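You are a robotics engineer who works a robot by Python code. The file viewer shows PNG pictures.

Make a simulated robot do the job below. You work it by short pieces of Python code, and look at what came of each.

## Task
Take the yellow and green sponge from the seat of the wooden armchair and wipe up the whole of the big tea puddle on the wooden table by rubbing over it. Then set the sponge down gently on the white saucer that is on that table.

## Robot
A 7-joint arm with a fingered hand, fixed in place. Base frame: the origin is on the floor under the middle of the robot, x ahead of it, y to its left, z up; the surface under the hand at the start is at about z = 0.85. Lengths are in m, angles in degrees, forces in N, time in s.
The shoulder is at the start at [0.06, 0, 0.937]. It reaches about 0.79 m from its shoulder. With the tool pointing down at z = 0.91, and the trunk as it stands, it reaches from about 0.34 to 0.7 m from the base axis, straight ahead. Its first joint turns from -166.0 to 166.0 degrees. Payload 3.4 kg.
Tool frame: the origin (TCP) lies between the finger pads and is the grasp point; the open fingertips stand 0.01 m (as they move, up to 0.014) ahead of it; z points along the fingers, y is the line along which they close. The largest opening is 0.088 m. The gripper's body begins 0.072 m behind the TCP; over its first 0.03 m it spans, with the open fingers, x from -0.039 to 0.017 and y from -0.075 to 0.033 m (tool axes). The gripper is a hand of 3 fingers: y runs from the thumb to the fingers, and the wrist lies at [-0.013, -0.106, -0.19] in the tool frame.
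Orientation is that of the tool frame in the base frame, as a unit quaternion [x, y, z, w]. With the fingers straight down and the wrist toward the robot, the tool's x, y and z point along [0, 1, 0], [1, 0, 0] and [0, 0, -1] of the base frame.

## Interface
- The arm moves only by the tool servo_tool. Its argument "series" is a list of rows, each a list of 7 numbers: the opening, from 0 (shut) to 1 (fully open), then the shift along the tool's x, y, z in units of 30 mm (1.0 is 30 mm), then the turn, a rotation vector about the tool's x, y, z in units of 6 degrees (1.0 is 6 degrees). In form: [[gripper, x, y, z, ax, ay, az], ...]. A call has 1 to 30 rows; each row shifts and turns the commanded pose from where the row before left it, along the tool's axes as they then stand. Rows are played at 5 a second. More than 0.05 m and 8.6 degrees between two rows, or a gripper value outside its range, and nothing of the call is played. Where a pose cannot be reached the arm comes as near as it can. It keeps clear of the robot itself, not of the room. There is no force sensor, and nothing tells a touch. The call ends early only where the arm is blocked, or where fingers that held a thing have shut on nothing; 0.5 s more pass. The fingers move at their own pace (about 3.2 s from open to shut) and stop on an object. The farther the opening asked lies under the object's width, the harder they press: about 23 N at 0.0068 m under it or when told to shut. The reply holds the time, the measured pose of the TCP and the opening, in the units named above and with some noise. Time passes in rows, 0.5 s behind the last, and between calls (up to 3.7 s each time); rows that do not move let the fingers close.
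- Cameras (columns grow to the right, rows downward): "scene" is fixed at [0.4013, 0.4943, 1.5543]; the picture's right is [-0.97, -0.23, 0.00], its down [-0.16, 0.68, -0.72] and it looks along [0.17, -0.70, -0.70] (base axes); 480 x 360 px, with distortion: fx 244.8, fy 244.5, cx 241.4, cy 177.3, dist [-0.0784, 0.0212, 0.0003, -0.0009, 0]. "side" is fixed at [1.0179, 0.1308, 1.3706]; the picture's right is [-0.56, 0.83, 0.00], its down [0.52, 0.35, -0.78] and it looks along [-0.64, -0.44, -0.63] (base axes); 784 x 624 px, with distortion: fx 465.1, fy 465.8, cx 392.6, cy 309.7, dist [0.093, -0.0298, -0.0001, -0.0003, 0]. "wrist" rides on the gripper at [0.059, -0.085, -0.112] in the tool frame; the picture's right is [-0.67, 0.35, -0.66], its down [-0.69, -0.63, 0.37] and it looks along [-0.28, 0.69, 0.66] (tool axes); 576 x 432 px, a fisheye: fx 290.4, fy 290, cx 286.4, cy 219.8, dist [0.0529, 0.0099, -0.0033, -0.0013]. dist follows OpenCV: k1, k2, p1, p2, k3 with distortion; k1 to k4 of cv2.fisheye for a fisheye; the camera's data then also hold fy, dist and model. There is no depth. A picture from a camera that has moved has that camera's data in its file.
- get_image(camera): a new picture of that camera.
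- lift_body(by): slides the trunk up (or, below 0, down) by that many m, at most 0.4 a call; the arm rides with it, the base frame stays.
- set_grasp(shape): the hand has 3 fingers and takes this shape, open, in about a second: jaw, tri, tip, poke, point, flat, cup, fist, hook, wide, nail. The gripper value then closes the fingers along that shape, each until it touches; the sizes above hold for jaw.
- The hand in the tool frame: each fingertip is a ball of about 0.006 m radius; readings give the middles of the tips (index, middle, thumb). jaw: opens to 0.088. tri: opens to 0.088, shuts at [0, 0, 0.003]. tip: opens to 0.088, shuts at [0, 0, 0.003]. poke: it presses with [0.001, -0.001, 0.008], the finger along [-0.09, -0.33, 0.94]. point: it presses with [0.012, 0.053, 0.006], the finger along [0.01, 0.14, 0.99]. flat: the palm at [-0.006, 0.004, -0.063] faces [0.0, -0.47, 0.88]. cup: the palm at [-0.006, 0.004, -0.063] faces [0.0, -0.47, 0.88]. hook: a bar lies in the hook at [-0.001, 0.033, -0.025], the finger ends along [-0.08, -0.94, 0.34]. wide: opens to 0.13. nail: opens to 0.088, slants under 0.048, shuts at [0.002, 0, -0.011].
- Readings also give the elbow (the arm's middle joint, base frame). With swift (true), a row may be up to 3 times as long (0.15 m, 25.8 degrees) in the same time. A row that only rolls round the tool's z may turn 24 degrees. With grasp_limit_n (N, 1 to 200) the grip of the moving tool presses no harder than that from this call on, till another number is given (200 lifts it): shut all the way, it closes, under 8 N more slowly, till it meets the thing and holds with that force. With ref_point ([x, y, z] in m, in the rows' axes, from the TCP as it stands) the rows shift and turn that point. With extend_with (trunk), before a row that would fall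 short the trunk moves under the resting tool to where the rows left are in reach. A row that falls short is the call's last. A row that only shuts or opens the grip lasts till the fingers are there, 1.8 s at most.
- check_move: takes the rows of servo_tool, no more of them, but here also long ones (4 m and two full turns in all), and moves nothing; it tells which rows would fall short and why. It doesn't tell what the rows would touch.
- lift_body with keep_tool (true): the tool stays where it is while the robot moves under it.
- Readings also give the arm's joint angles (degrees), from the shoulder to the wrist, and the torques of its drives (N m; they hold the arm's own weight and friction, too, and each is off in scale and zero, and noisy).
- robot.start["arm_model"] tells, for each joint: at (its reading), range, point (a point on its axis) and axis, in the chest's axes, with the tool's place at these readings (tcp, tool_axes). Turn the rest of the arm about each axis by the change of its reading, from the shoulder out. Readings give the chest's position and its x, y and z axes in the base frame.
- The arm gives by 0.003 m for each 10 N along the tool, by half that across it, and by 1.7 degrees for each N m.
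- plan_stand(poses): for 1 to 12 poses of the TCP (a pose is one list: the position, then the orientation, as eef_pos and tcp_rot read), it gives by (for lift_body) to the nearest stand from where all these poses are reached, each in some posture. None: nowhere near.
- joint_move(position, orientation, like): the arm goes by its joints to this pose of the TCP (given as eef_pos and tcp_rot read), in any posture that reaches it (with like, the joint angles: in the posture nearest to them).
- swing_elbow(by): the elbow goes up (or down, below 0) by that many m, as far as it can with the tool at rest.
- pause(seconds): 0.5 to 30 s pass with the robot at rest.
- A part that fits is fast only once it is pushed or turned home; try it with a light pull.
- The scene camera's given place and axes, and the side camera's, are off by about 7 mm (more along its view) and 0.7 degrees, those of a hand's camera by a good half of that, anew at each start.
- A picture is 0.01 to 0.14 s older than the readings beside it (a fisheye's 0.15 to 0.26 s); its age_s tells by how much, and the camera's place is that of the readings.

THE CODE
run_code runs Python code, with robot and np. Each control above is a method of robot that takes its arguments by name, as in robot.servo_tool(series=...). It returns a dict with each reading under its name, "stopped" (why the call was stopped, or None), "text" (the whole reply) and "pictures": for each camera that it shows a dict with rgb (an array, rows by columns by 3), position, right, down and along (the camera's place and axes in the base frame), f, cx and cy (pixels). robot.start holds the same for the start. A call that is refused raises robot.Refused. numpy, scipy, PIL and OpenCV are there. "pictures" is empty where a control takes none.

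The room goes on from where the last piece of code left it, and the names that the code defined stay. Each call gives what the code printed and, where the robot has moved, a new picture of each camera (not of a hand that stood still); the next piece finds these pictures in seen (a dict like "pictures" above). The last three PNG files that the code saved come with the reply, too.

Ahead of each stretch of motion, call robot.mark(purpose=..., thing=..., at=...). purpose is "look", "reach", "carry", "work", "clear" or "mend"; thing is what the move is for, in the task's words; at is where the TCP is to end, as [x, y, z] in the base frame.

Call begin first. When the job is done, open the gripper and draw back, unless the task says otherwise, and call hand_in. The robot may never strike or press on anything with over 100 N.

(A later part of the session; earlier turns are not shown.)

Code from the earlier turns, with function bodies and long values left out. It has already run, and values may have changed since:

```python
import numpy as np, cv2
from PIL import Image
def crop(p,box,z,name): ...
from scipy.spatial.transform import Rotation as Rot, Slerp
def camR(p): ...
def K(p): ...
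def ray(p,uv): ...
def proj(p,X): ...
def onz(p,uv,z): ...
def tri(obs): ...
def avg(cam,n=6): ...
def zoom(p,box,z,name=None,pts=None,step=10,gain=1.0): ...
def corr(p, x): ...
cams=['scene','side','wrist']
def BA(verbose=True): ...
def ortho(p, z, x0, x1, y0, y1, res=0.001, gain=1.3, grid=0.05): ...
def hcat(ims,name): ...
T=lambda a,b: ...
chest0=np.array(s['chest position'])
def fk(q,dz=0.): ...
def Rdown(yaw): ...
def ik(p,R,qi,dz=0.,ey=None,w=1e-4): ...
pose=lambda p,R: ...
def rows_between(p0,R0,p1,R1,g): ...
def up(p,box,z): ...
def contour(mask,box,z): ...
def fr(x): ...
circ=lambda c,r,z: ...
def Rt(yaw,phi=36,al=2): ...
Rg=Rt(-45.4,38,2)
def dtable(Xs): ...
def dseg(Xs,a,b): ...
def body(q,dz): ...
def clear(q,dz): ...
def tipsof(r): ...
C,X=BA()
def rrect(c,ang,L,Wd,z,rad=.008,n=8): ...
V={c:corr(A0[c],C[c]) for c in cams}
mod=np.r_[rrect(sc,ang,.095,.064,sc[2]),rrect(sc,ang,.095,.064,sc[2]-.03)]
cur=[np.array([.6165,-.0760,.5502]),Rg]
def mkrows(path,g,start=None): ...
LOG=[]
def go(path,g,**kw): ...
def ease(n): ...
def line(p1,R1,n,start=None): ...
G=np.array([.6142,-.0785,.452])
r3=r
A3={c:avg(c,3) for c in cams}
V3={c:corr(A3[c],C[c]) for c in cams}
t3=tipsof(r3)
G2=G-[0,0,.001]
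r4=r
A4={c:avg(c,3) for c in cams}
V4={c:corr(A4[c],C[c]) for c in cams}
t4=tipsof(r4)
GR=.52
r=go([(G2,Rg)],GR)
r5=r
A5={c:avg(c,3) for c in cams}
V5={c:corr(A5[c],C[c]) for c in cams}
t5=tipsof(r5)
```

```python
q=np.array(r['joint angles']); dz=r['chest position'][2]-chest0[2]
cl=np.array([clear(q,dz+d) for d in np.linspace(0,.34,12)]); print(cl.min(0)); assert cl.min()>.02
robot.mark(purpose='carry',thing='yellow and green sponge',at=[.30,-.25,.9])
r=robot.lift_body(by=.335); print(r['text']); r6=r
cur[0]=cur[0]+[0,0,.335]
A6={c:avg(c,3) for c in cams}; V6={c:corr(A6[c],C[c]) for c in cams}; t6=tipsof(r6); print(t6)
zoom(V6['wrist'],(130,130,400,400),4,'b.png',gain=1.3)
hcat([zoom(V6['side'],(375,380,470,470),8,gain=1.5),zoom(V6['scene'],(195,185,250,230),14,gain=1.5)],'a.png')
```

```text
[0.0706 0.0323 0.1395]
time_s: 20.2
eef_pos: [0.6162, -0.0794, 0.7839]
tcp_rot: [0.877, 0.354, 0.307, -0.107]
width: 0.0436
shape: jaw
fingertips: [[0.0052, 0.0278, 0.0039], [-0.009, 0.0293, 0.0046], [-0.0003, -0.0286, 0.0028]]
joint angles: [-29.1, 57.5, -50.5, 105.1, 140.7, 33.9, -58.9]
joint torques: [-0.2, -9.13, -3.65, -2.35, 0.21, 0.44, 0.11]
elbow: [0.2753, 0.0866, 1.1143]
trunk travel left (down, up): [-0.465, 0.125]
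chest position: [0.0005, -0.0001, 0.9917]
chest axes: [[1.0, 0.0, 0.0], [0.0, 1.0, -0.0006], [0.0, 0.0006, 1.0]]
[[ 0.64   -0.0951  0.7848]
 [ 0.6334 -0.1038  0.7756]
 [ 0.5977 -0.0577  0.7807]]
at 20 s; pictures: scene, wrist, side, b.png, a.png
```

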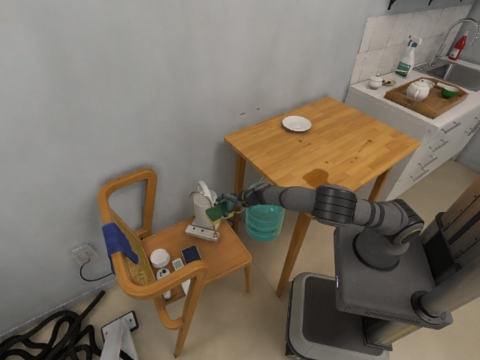

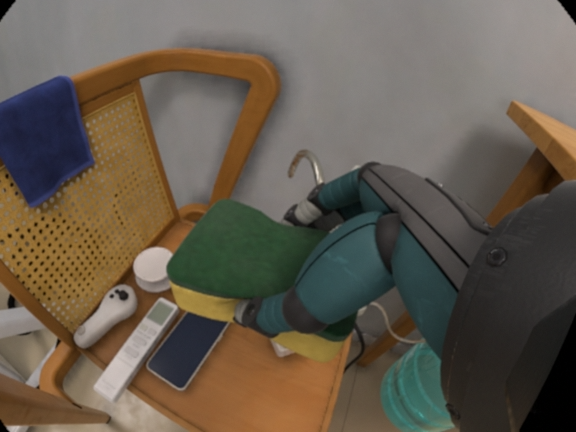

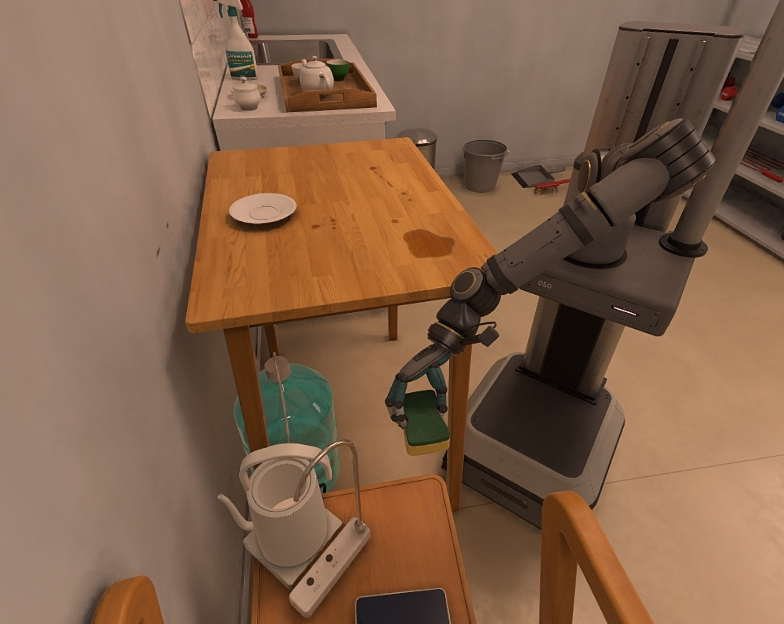

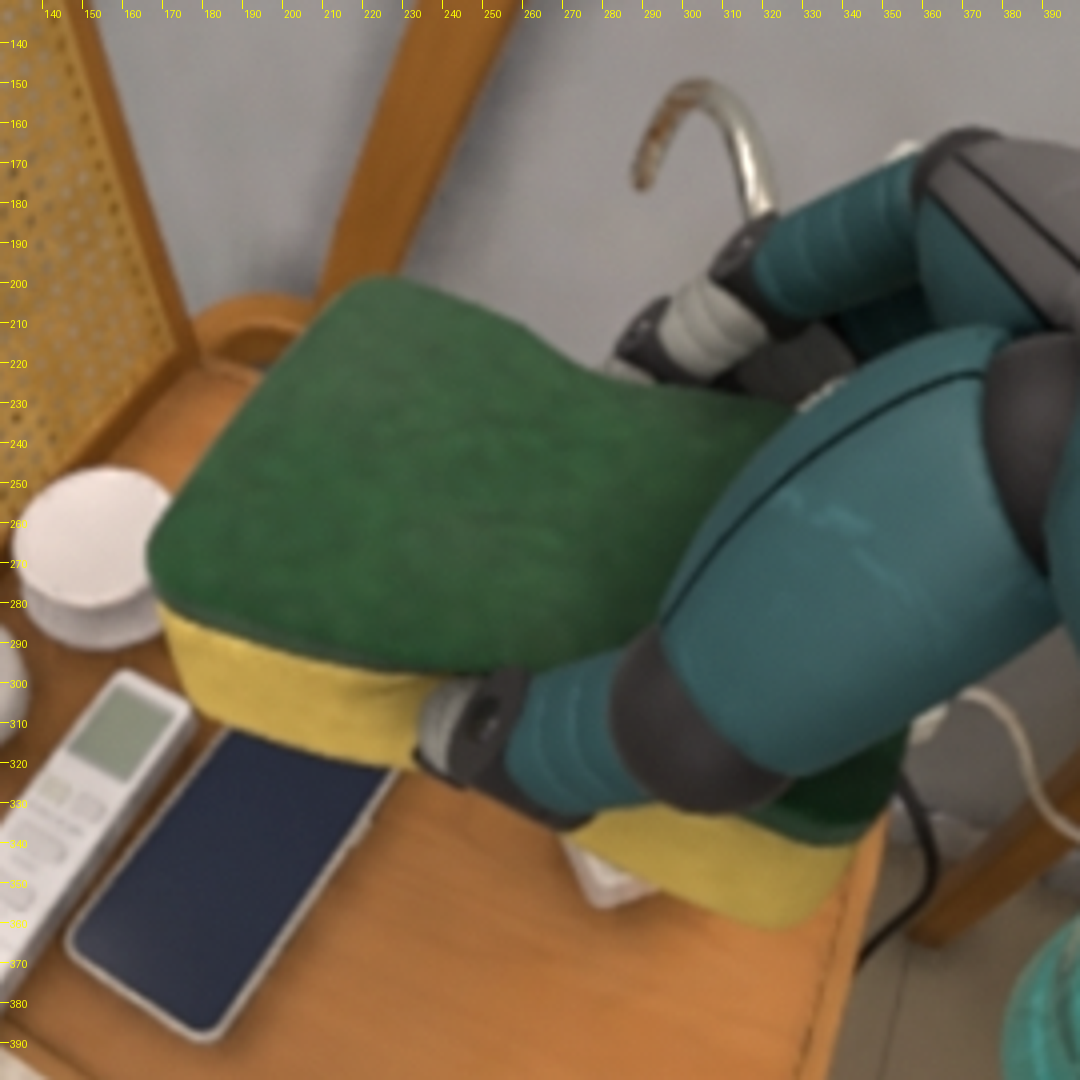

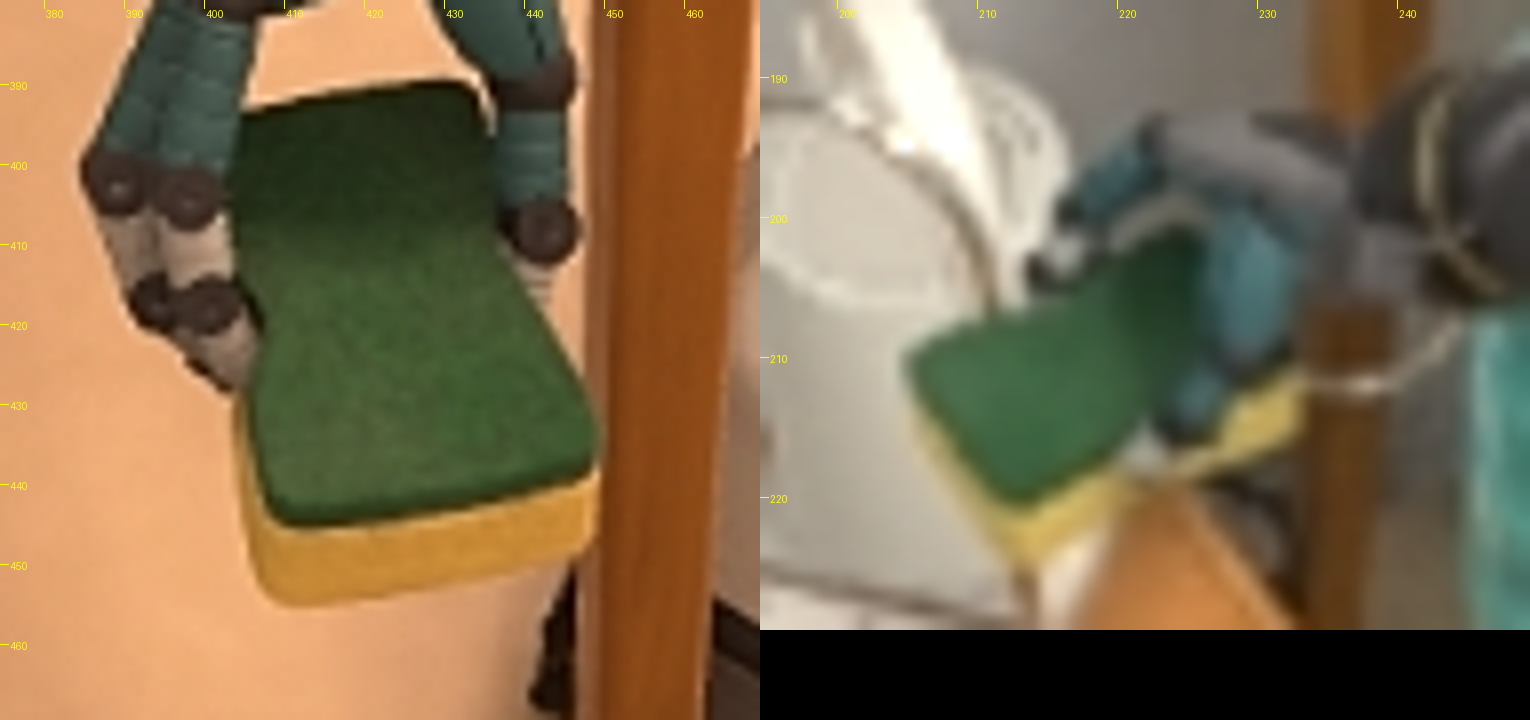

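```python
zt=.8513
o=ortho(V['side'],zt+.001,.15,.37,-.385,-.17,.001,grid=None).astype(float)
g=cv2.GaussianBlur(o[...,1],(0,0),1); bg=cv2.morphologyEx(g,cv2.MORPH_CLOSE,np.ones((121,121)))
o2=ortho(V['wrist'],zt+.001,.15,.37,-.385,-.17,.001,grid=None).astype(float)
m=(cv2.GaussianBlur(o2[...,2],(0,0),1)<42)&(o2[...,0]>90)
n,lab=cv2.connectedComponents(m.astype(np.uint8)); m=lab==lab[110,110]
iy,ix=np.nonzero(m); PUD=np.c_[.15+ix*.001,-.17-iy*.001]; pc=PUD.mean(0); print(pc,len(PUD),PUD.min(0),PUD.max(0))
YW=-28.; Rw=Rt(YW,38,2); eu=np.array([np.cos(np.radians(YW)),np.sin(np.radians(YW))]); ev=np.array([-eu[1],eu[0]])
uv=np.c_[(PUD-pc)@eu,(PUD-pc)@ev]; print(uv.min(0),uv.max(0))
Wp=lambda u,v,z:np.r_[pc+u*eu+v*ev,z]
cur[0]=np.array([.6155,-.0797,.7848])
def bez(cp,n):
    from math import comb
    cp=np.array(cp); k=len(cp)-1; t=np.linspace(0,1,400)
    B=sum(comb(k,i)*(t**i*(1-t)**(k-i))[:,None]*cp[i] for i in range(k+1))
    L=np.r_[0,np.cumsum(np.linalg.norm(np.diff(B,axis=0),axis=1))]
    return np.array([[np.interp(u*L[-1],L,B[:,j]) for j in range(3)] for u in ease(n)])
def curve(cp,R1,n):
    sl=Slerp([0,1],Rot.concatenate([cur[1],R1]))
    return [(p,sl(min(u,1))) for p,u in zip(bez([cur[0]]+list(cp),n),ease(n))]
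land=Wp(.08,.03,.885)
path=curve([[.6,-.085,.95],[.5,-.17,.96],[land[0]+.015,land[1]+.01,.96],land],Rw,20)
q=np.array(r['joint angles']); dz=r['chest position'][2]-chest0[2]
for p,R in path+[(Wp(u,v,.868),Rw) for u,v in((.08,.04),(0,.04),(-.08,.04),(-.08,-.05),(.07,-.05))]:
    q,e=ik(p,R,q,dz); print(p,q.round(0),round(e,4),clear(q,dz))
print(robot.check_move(series=mkrows(path+[(Wp(u,v,.868),Rw) for u,v in((.08,.04),(0,.04),(-.08,.04),(-.08,-.05),(.07,-.05))],GR))['text'])
Image.fromarray(np.hstack([o2,np.repeat(m[...,None]*255,3,2)]).astype(np.uint8)).resize((880,430)).save('a.png')
```

```text
[ 0.2553 -0.2864] 8926 [ 0.207 -0.347] [ 0.315 -0.226]
[-0.0588 -0.0623] [0.0499 0.058 ]
[ 0.6152 -0.0798  0.7876] [-29.  57. -51. 105. 140.  34. -58.] 0.0 [0.0934 0.0431 0.1572]
[ 0.6143 -0.0802  0.7959] [-29.  55. -51. 106. 138.  34. -58.] 0.0 [0.0968 0.0472 0.1593]
[ 0.6123 -0.0813  0.8095] [-29.  52. -52. 107. 135.  33. -57.] 0.0 [0.1026 0.0554 0.1638]
[ 0.6085 -0.0836  0.8278] [-29.  49. -53. 108. 130.  33. -56.] 0.0 [0.1094 0.0686 0.1723]
[ 0.6018 -0.0883  0.8497] [-30.  45. -54. 109. 124.  33. -54.] 0.0 [0.1159 0.0867 0.1863]
[ 0.5909 -0.0963  0.8734] [-30.  40. -56. 111. 118.  34. -52.] 0.0 [0.1195 0.1089 0.2068]
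[ 0.5748 -0.1088  0.8962] [-30.  35. -59. 113. 111.  36. -50.] 0.0 [0.1181 0.1337 0.2333]
[ 0.5536 -0.1256  0.9154] [-30.  30. -63. 115. 105.  38. -50.] 0.0 [0.1137 0.1592 0.2641]
[ 0.5288 -0.1457  0.9296] [-29.  26. -67. 117.  99.  42. -51.] 0.0 [0.1097 0.1848 0.297 ]
[ 0.5018 -0.1675  0.9387] [-27.  23. -70. 119.  95.  46. -53.] 0.0 [0.1081 0.21   0.3302]
[ 0.4743 -0.19    0.9433] [-23.  22. -72. 120.  91.  51. -55.] 0.0 [0.0932 0.2349 0.3628]
[ 0.4471 -0.212   0.9442] [-17.  22. -73. 120.  89.  57. -58.] 0.0 [0.0791 0.2589 0.394 ]
[ 0.4214 -0.2329  0.9419] [-10.  24. -72. 119.  88.  63. -62.] 0.0 [0.072  0.2815 0.423 ]
[ 0.3979 -0.2519  0.9366] [ -3.  26. -70. 118.  87.  69. -66.] 0.0 [0.0667 0.3018 0.4481]
[ 0.3775 -0.2683  0.9286] [  4.  29. -68. 116.  87.  75. -69.] 0.0 [0.0587 0.3187 0.4663]
[ 0.3612 -0.2813  0.9183] [ 10.  32. -66. 115.  88.  78. -72.] 0.0 [0.0484 0.3314 0.48  ]
[ 0.3496 -0.2903  0.9066] [ 15.  35. -64. 114.  89.  81. -75.] 0.0 [0.0366 0.3388 0.4886]
[ 0.3432 -0.2952  0.8955] [ 18.  37. -63. 113.  90.  83. -77.] 0.0 [0.0255 0.3415 0.4922]
[ 0.3406 -0.2971  0.8877] [ 19.  39. -62. 113.  90.  83. -79.] 0.0 [0.0178 0.3415 0.4928]
[ 0.34   -0.2975  0.885 ] [ 19.  39. -61. 113.  91.  83. -79.] 0.0 [0.0151 0.3411 0.4927]
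[ 0.3447 -0.2887  0.868 ] [ 19.  40. -60. 115.  93.  82. -81.] 0.0 [-0.0019  0.3279  0.4792]
[ 0.274  -0.2511  0.868 ] [ 18.  34. -67. 129.  86.  85. -92.] 0.0 [-0.0019  0.3778  0.4833]
[ 0.2034 -0.2136  0.868 ] [  20.   29.  -77.  138.   75.   88. -102.] 0.0 [-0.0019  0.4362  0.4992]
[ 0.1611 -0.293   0.868 ] [  42.   43.  -66.  118.   77.   99. -102.] 0.0 [-0.0019  0.4945  0.5451]
[ 0.2936 -0.3634  0.868 ] [ 38.  49. -55.  98.  90.  91. -81.] 0.0 [-0.0019  0.4059  0.5385]
every row is in reach
fingertips at the last pose, as now bent (base frame): [[0.32, -0.372, 0.87], [0.317, -0.382, 0.861], [0.27, -0.349, 0.866]]
at 20 s; pictures: scene, wrist, side, a.png
```

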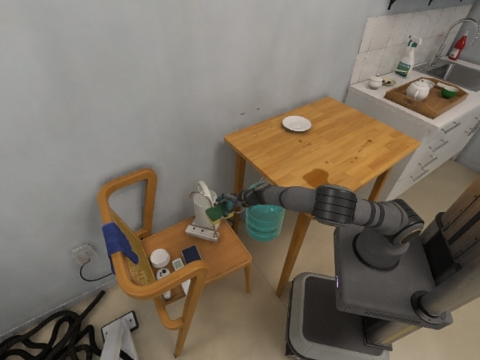

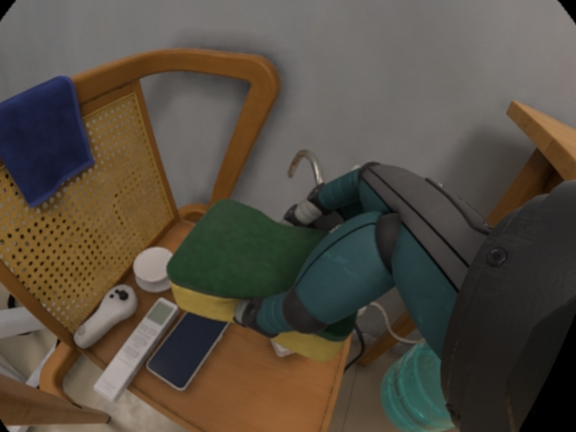

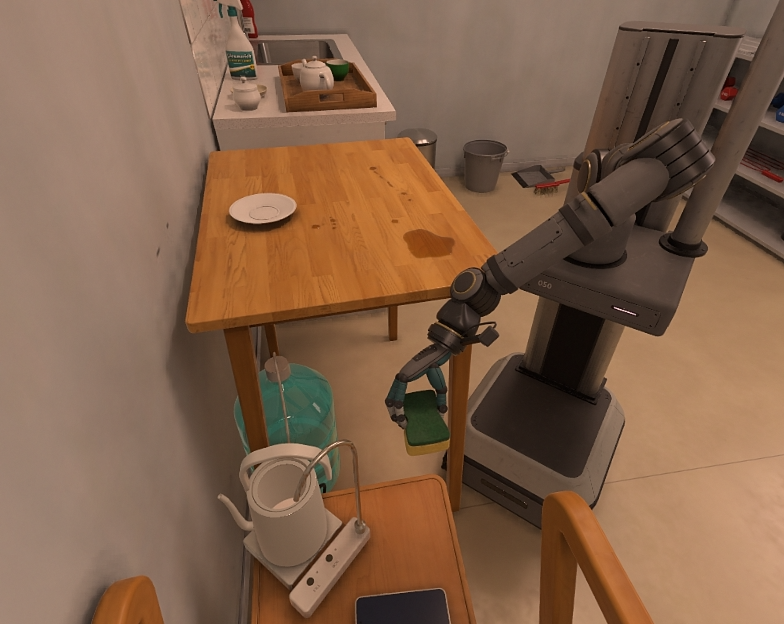

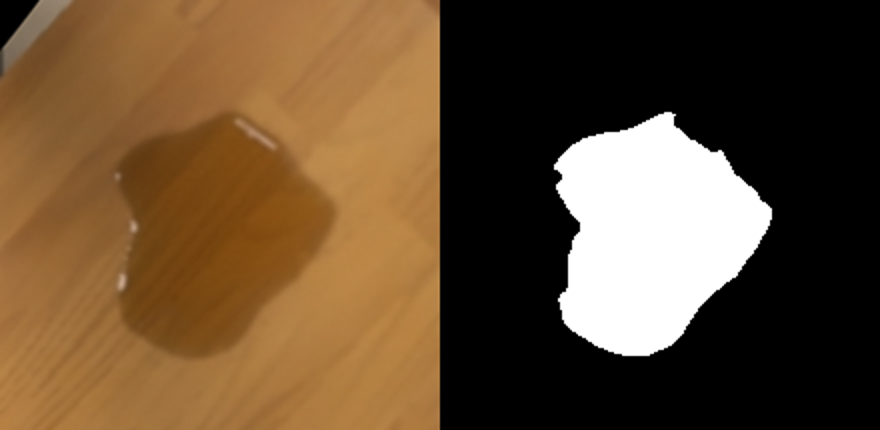

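```python
land=Wp(.072,.034,.884)
path=curve([[.6,-.085,.95],[.5,-.17,.96],[land[0]+.015,land[1]+.01,.96],land],Rw,20)
robot.mark(purpose='carry',thing='yellow and green sponge',at=Wp(.07,.034,.869).tolist())
r=go(path,GR); r7=r
A7={c:avg(c,3) for c in cams}; V7={c:corr(A7[c],C[c]) for c in cams}; t7=tipsof(r7); print(t7)
hcat([ortho(V7['wrist'],zt,.15,.55,-.6,-.1,.001),ortho(V['wrist'],zt,.15,.55,-.6,-.1,.001),ortho(V['side'],zt,.15,.55,-.6,-.1,.001)],'b.png')
modl=np.r_[rrect(land[:2]+.002*ev,YW+90,.095,.064,land[2]+.009),rrect(land[:2]+.002*ev,YW+90,.095,.064,land[2]-.02)]
hcat([zoom(V7['side'],(350,205,460,295),8,gain=1.3,pts=proj(V7['side'],modl)),zoom(V7['scene'],(270,145,335,200),11,gain=1.3,pts=proj(V7['scene'],modl))],'a.png')
```

```text
time_s: 24.6
eef_pos: [0.3354, -0.2897, 0.8846]
tcp_rot: [0.814, 0.48, 0.288, -0.155]
width: 0.0436
shape: jaw
fingertips: [[0.0052, 0.0278, 0.0039], [-0.009, 0.0293, 0.0046], [-0.0003, -0.0286, 0.0028]]
joint angles: [19.1, 36.9, -61.0, 114.9, 89.1, 82.0, -79.8]
joint torques: [0.5, -6.6, -2.61, -2.88, 0.38, 0.45, 0.05]
elbow: [0.2081, -0.0842, 1.1919]
joints allow a turn about the tool's z of: [160.0, -120.0]
trunk travel left (down, up): [-0.465, 0.125]
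chest position: [-0.0003, -0.0011, 0.9918]
chest axes: [[1.0, 0.0, 0.0004], [0.0, 1.0, 0.0], [-0.0004, 0.0, 1.0]]
stopped None err [0.0006 0.0005 0.0006] [ 0.2194  0.0976 -0.1891]
[[ 0.3628 -0.2977  0.8854]
 [ 0.359  -0.3079  0.8761]
 [ 0.3113 -0.2744  0.8815]]
at 25 s; pictures: scene, wrist, side, b.png, a.png
```

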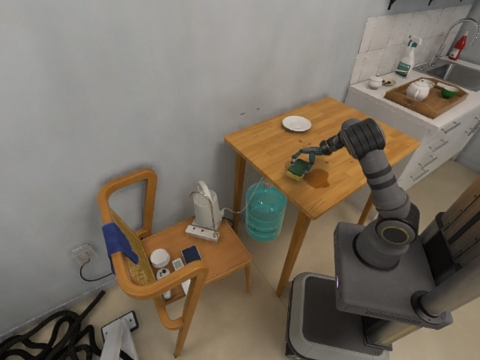

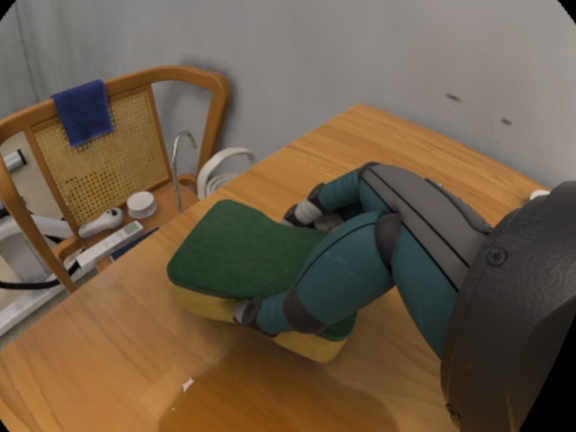

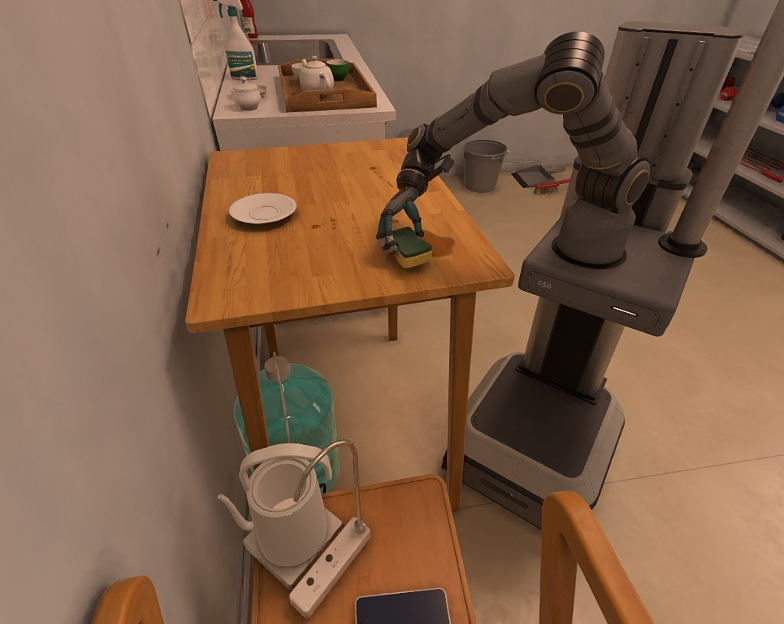

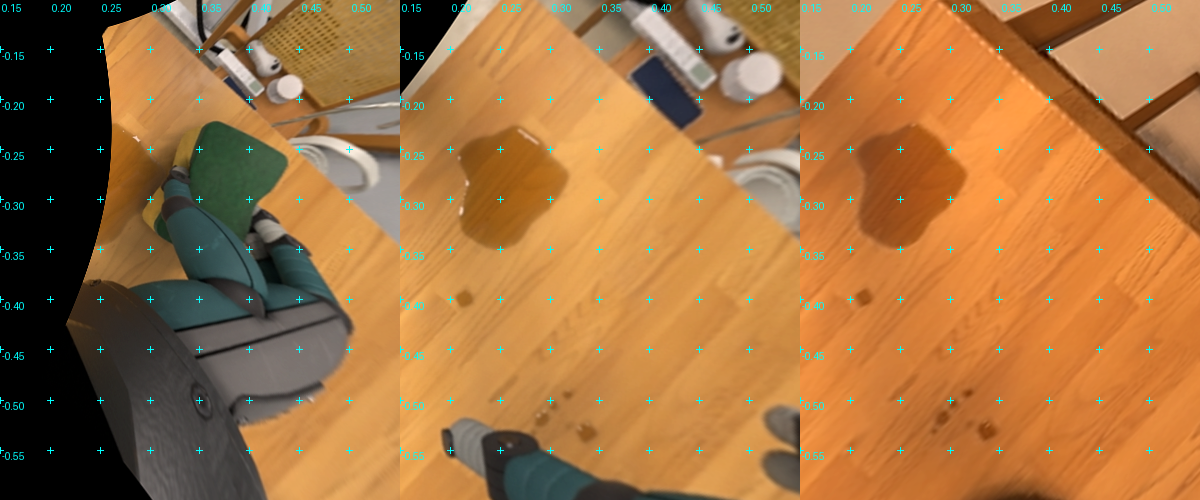

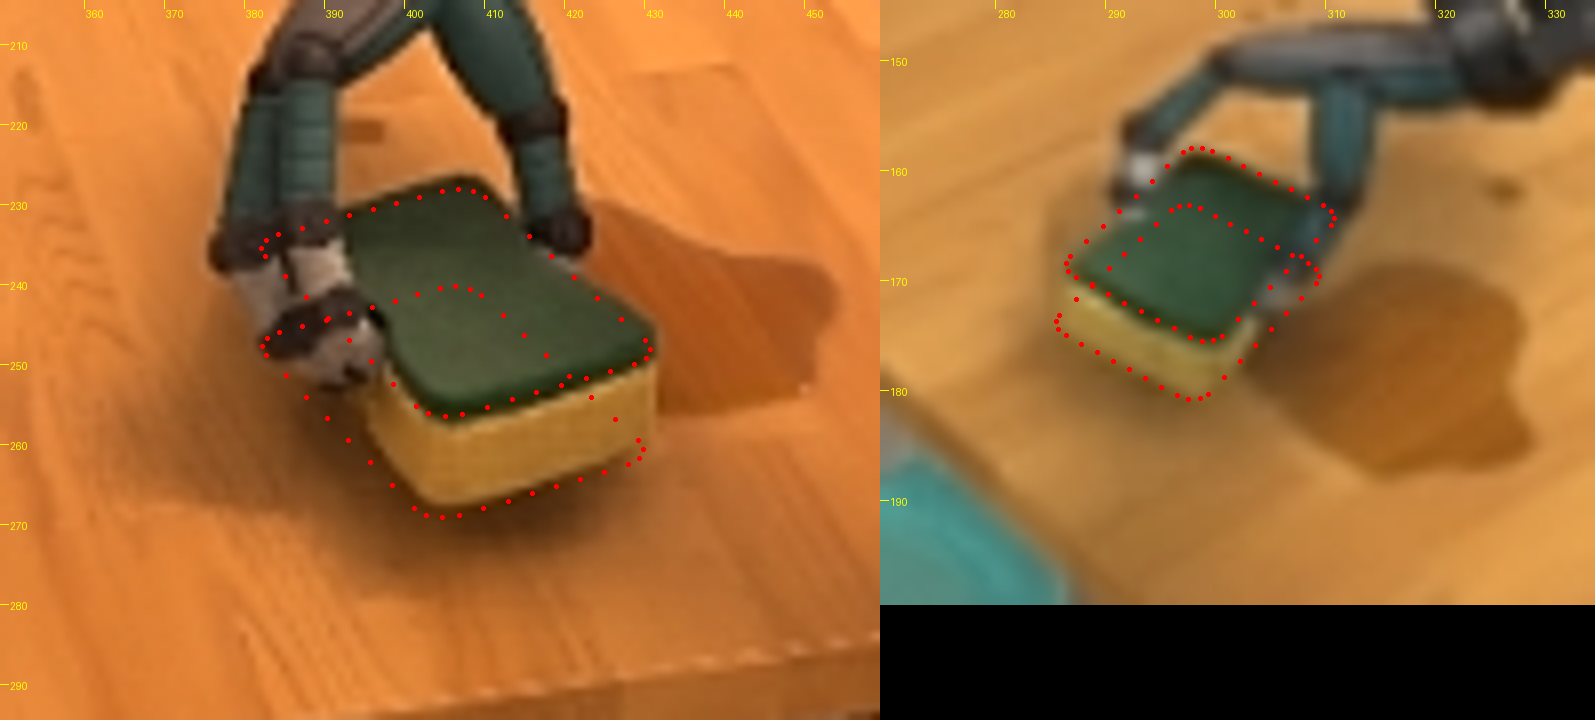

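```python
zw=.868
robot.mark(purpose='work',thing='big tea puddle',at=Wp(-.065,.03,zw).tolist())
path=line(Wp(.070,.034,zw),Rw,4)
path+=line(Wp(-.065,.030,zw),Rw,12,start=path[-1])
r=go(path,GR)
def look(n=3):
    global AN,VN
    AN={c:avg(c,n) for c in cams}; VN={c:corr(AN[c],C[c]) for c in cams}
    hcat([zoom(VN['side'],(365,190,495,285),7,gain=1.3),zoom(VN['scene'],(280,145,355,205),10,gain=1.3)],'a.png')
    hcat([zoom(V7['wrist'],(140,170,380,390),3,gain=1.3,step=20),zoom(VN['wrist'],(140,170,380,390),3,gain=1.3,step=20)],'b.png')
look()
```

```text
time_s: 28.1
eef_pos: [0.2114, -0.2306, 0.8668]
tcp_rot: [0.814, 0.481, 0.289, -0.154]
width: 0.0437
shape: jaw
fingertips: [[0.0054, 0.0278, 0.0034], [-0.0091, 0.0298, 0.0032], [-0.0003, -0.0286, 0.0028]]
joint angles: [23.2, 30.5, -72.1, 134.5, 76.9, 87.7, -99.7]
joint torques: [1.51, -3.38, -2.11, -1.96, -0.28, 0.24, 0.02]
elbow: [0.18, -0.0852, 1.2117]
joints allow a turn about the tool's z of: [240.0, -170.0]
trunk travel left (down, up): [-0.465, 0.125]
chest position: [-0.001, -0.0, 0.9917]
chest axes: [[1.0, 0.0, 0.0006], [0.0, 1.0, 0.0], [-0.0006, 0.0, 1.0]]
stopped None err [-0.0005 -0.0012 -0.0012] [ 0.1484 -0.0683 -0.1464]
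at 28 s; pictures: scene, wrist, side, a.png, b.png
```

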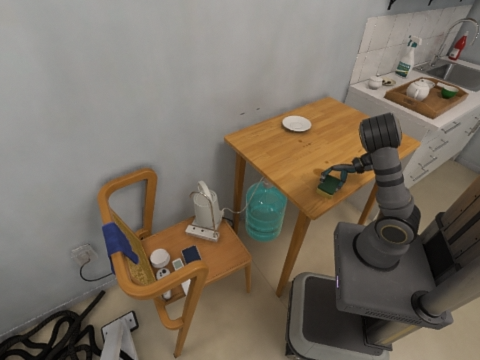

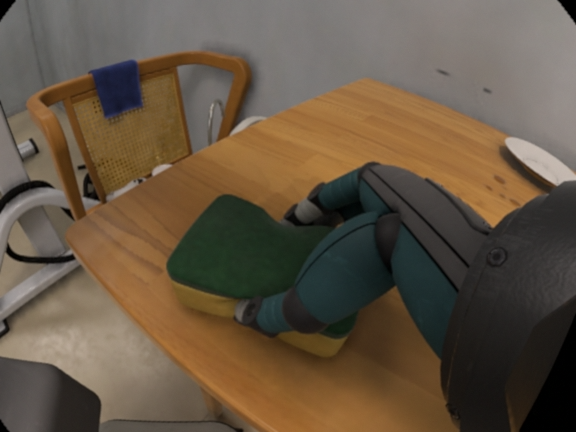

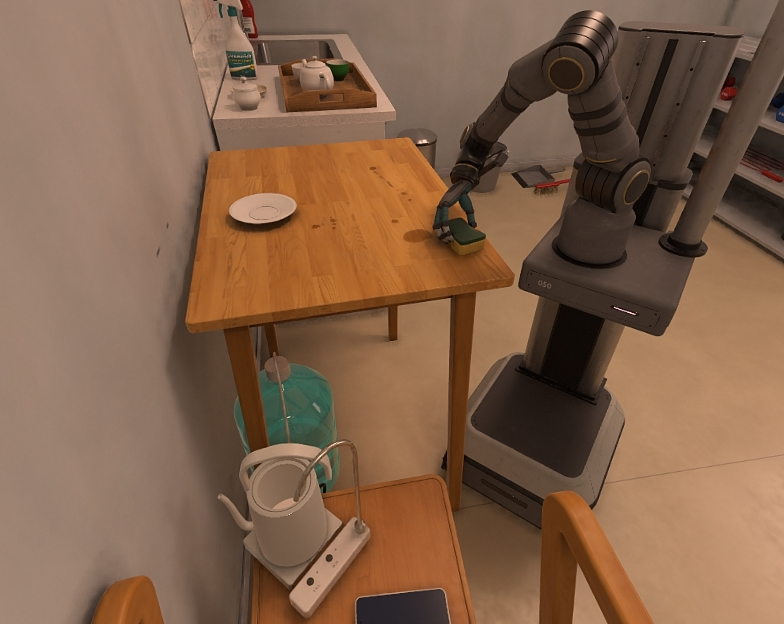

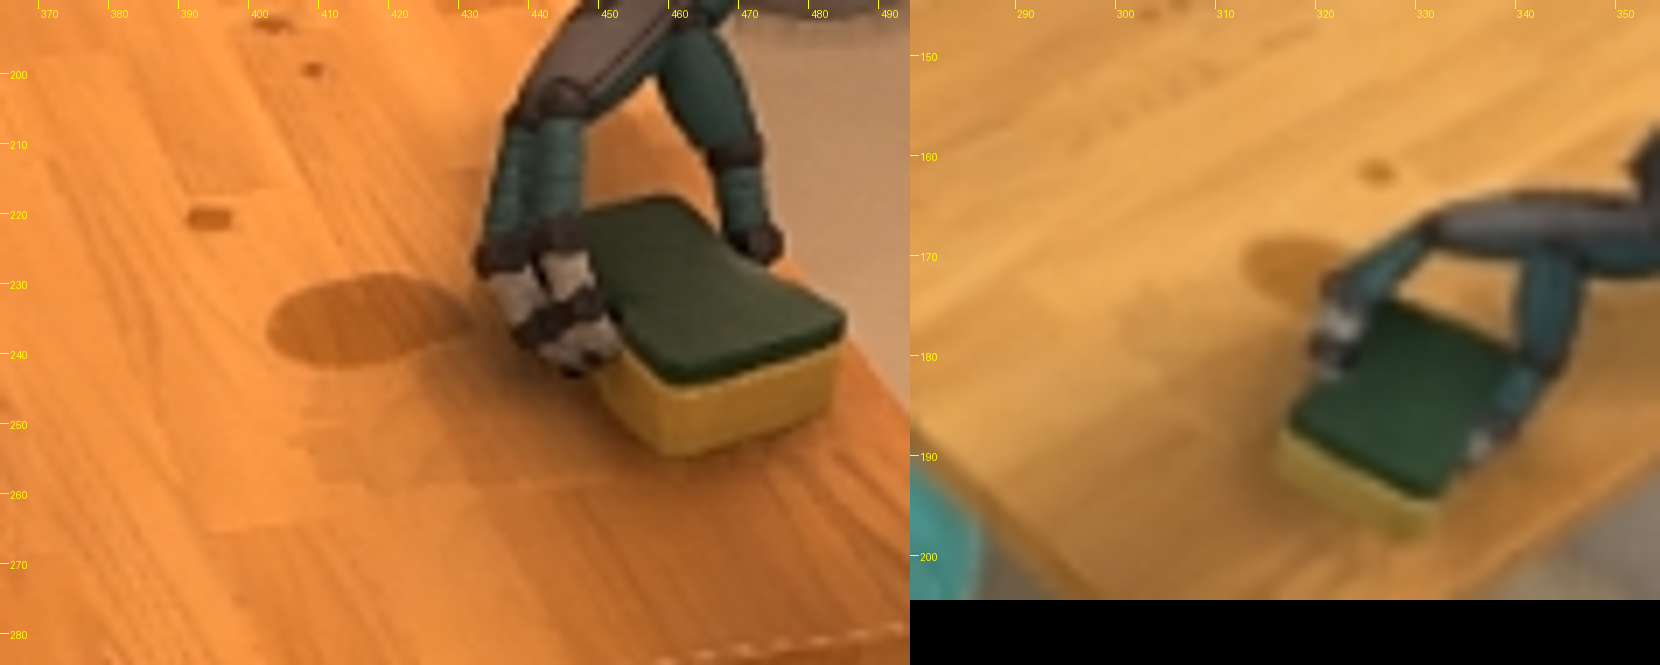

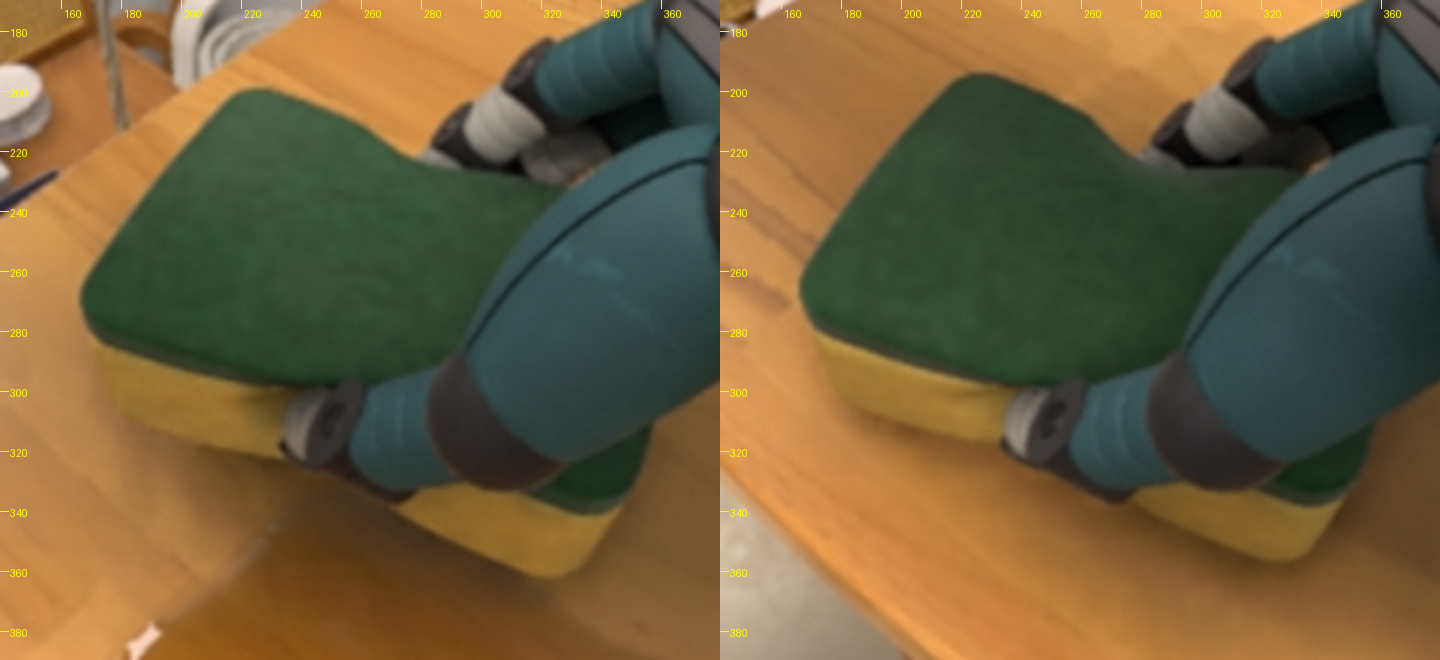

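```python
def stroke(cp,n,start):
    return [(p,Rw) for p in bez([start]+[Wp(u,v,zw) for u,v in cp],n)]
robot.mark(purpose='work',thing='big tea puddle',at=Wp(-.07,-.025,zw).tolist())
path=stroke([(-.075,-.04),(-.06,-.042),(.07,-.042)],16,cur[0])
path+=stroke([(0,-.038),(-.07,-.025)],12,path[-1][0])
r=go(path,GR)
look()
def film(name='c.png'):
    ims=[]
    for c in('side','scene'):
        a=ortho(VN[c],zt,.12,.40,-.43,-.15,.0005,grid=None).astype(float); b=ortho(V[c],zt,.12,.40,-.43,-.15,.0005,grid=None).astype(float)
        a=np.clip((a-np.median(a,axis=(0,1)))*3+[190,140,90],0,255); ims.append(Image.fromarray(a.astype(np.uint8)))
    hcat(ims,name)
film()
```

```text
time_s: 34.0
eef_pos: [0.1818, -0.2767, 0.8672]
tcp_rot: [0.813, 0.483, 0.288, -0.152]
width: 0.0437
shape: jaw
fingertips: [[0.0054, 0.0278, 0.0034], [-0.0091, 0.0298, 0.0032], [-0.0003, -0.0286, 0.0028]]
joint angles: [37.5, 39.0, -66.2, 122.9, 77.2, 95.4, -100.9]
joint torques: [1.24, -5.04, -2.82, -2.06, -0.31, 0.36, 0.01]
elbow: [0.1788, -0.1311, 1.1844]
joints allow a turn about the tool's z of: [200.0, -140.0]
trunk travel left (down, up): [-0.465, 0.125]
chest position: [-0.0011, -0.0001, 0.992]
chest axes: [[1.0, 0.0, 0.0006], [0.0, 1.0, 0.0001], [-0.0006, -0.0001, 1.0]]
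stopped None err [ 0.0001 -0.0011 -0.0008] [-0.1414 -0.1538  0.0469]
at 34 s; pictures: scene, wrist, side, a.png, b.png, c.png
```

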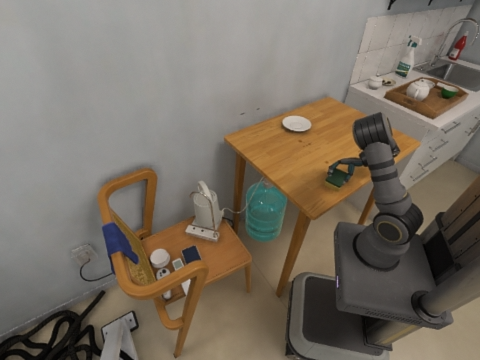

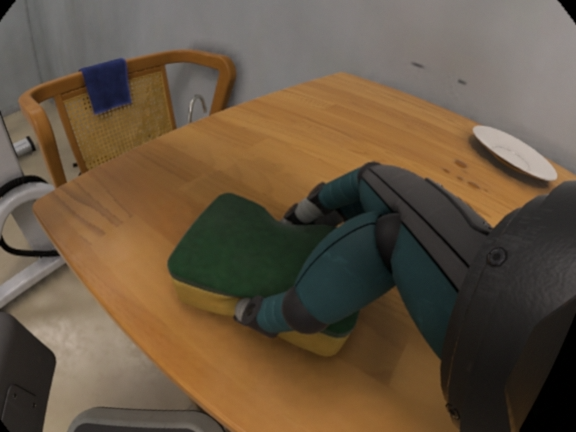

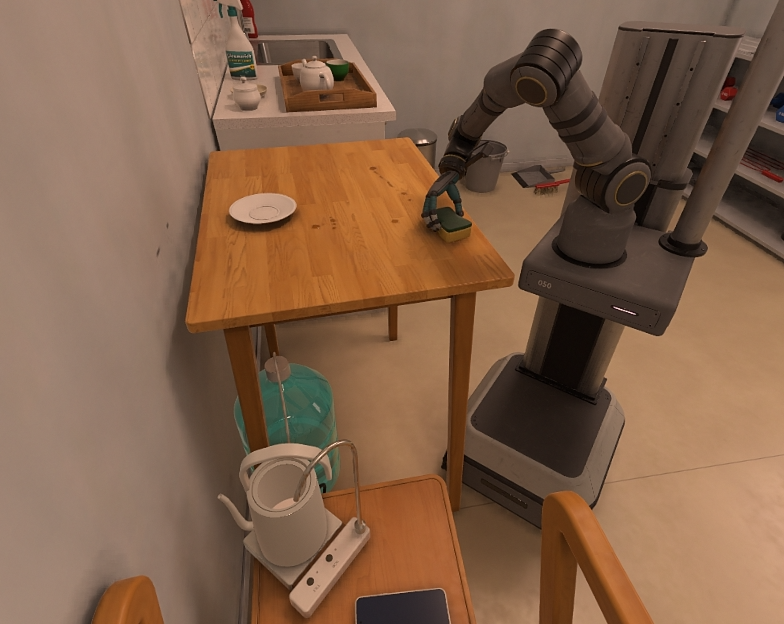

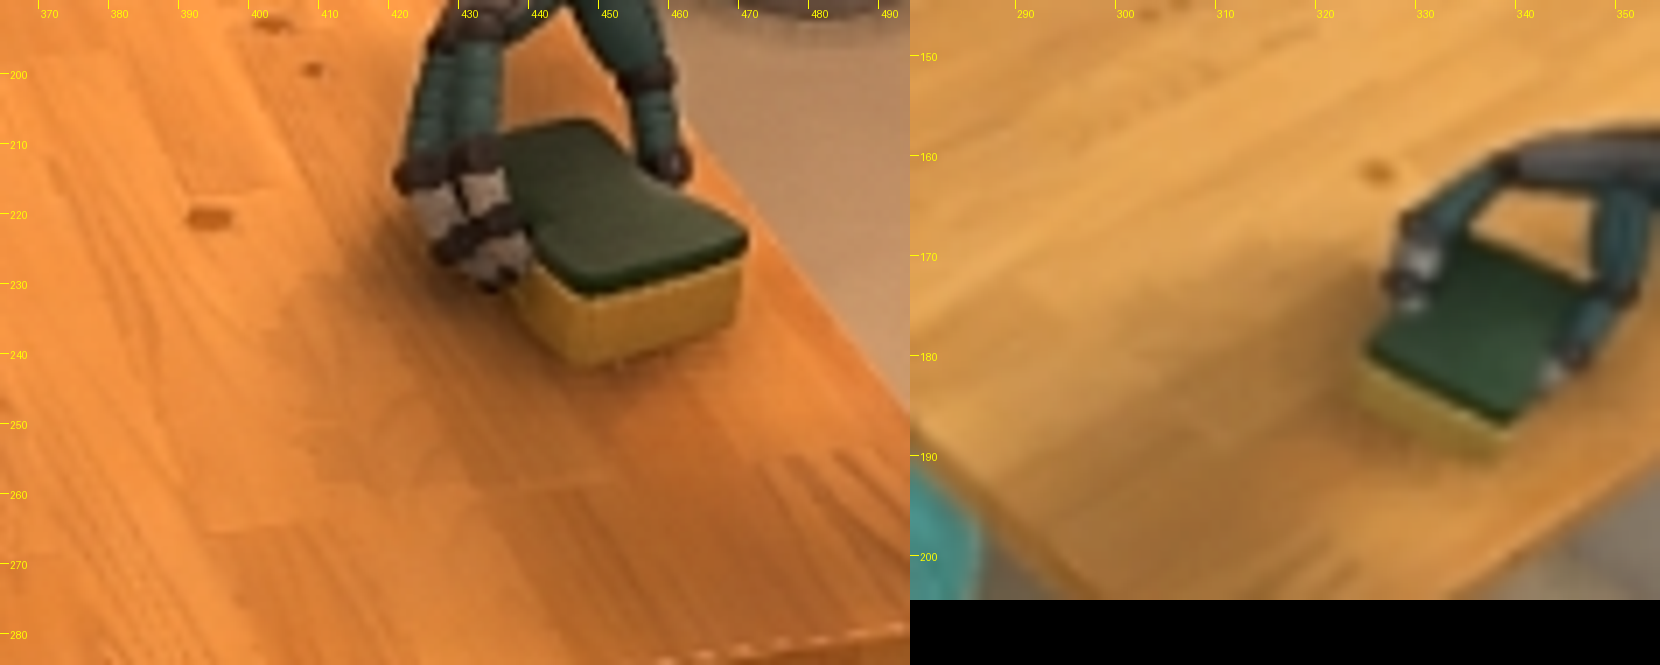

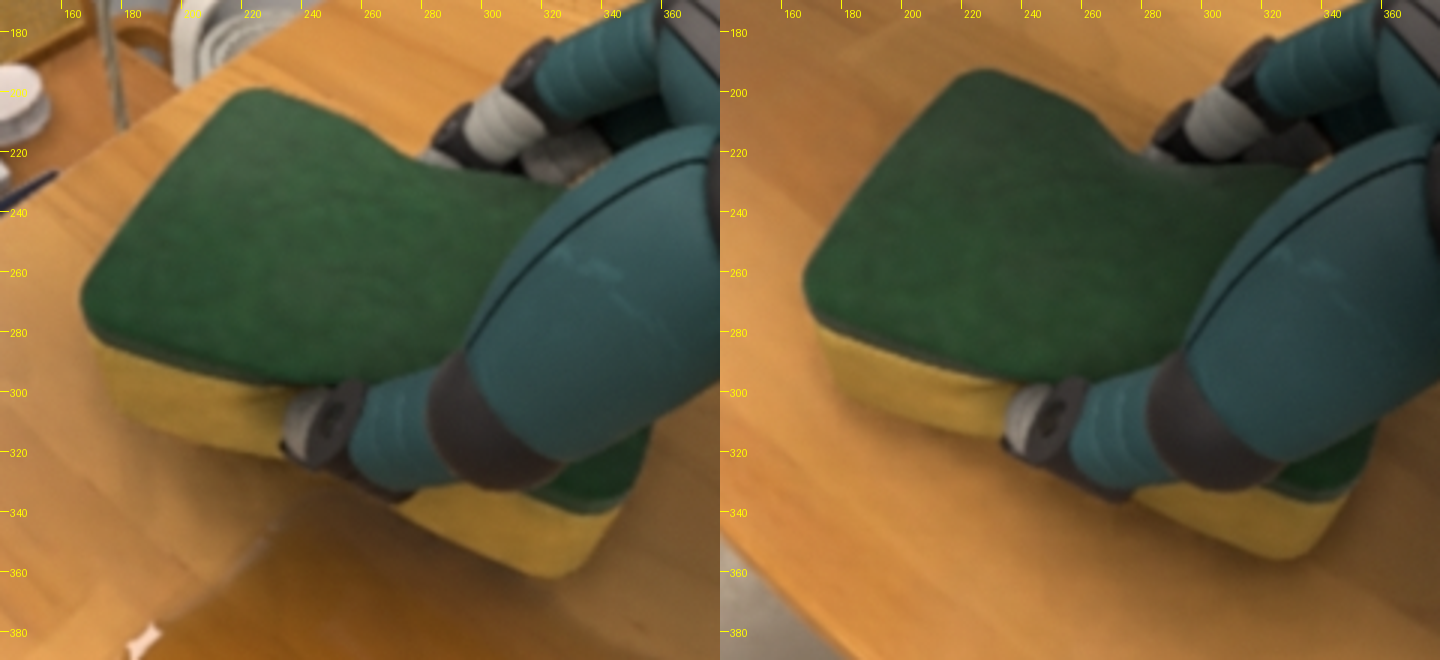

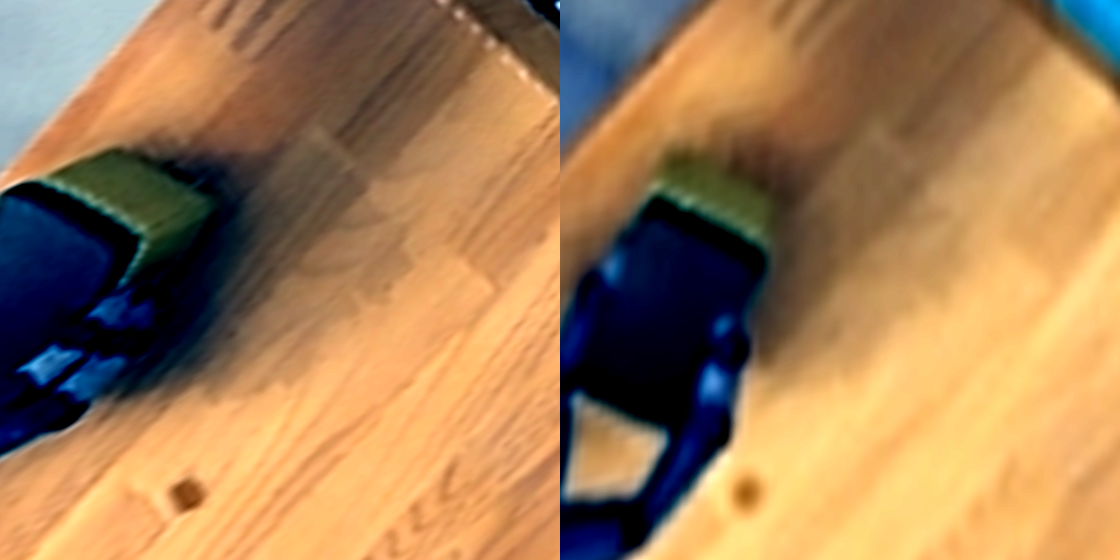

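```python
VP=VN
robot.mark(purpose='work',thing='big tea puddle',at=Wp(-.075,.018,zw).tolist())
path=stroke([(-.085,.034),(-.07,.036),(.078,.036)],16,cur[0])
path+=stroke([(0,.034),(-.075,.018)],13,path[-1][0])
r=go(path,GR)
look(); film()
```

```text
time_s: 40.1
eef_pos: [0.1962, -0.2363, 0.8671]
tcp_rot: [0.813, 0.483, 0.288, -0.152]
width: 0.0436
shape: jaw
fingertips: [[0.0054, 0.0278, 0.0034], [-0.0091, 0.0298, 0.0032], [-0.0003, -0.0286, 0.0028]]
joint angles: [27.2, 32.3, -71.7, 132.9, 75.7, 90.4, -101.7]
joint torques: [1.47, -3.4, -2.29, -2.29, -0.18, 0.21, 0.07]
elbow: [0.179, -0.0974, 1.2042]
joints allow a turn about the tool's z of: [240.0, -170.0]
trunk travel left (down, up): [-0.465, 0.125]
chest position: [-0.001, 0.0001, 0.9912]
chest axes: [[1.0, 0.0, 0.0006], [0.0, 1.0, -0.0001], [-0.0006, 0.0001, 1.0]]
stopped None err [-0.0013 -0.001  -0.0009] [-0.1414 -0.1538  0.0469]
at 40 s; pictures: scene, wrist, side, a.png, b.png, c.png
```

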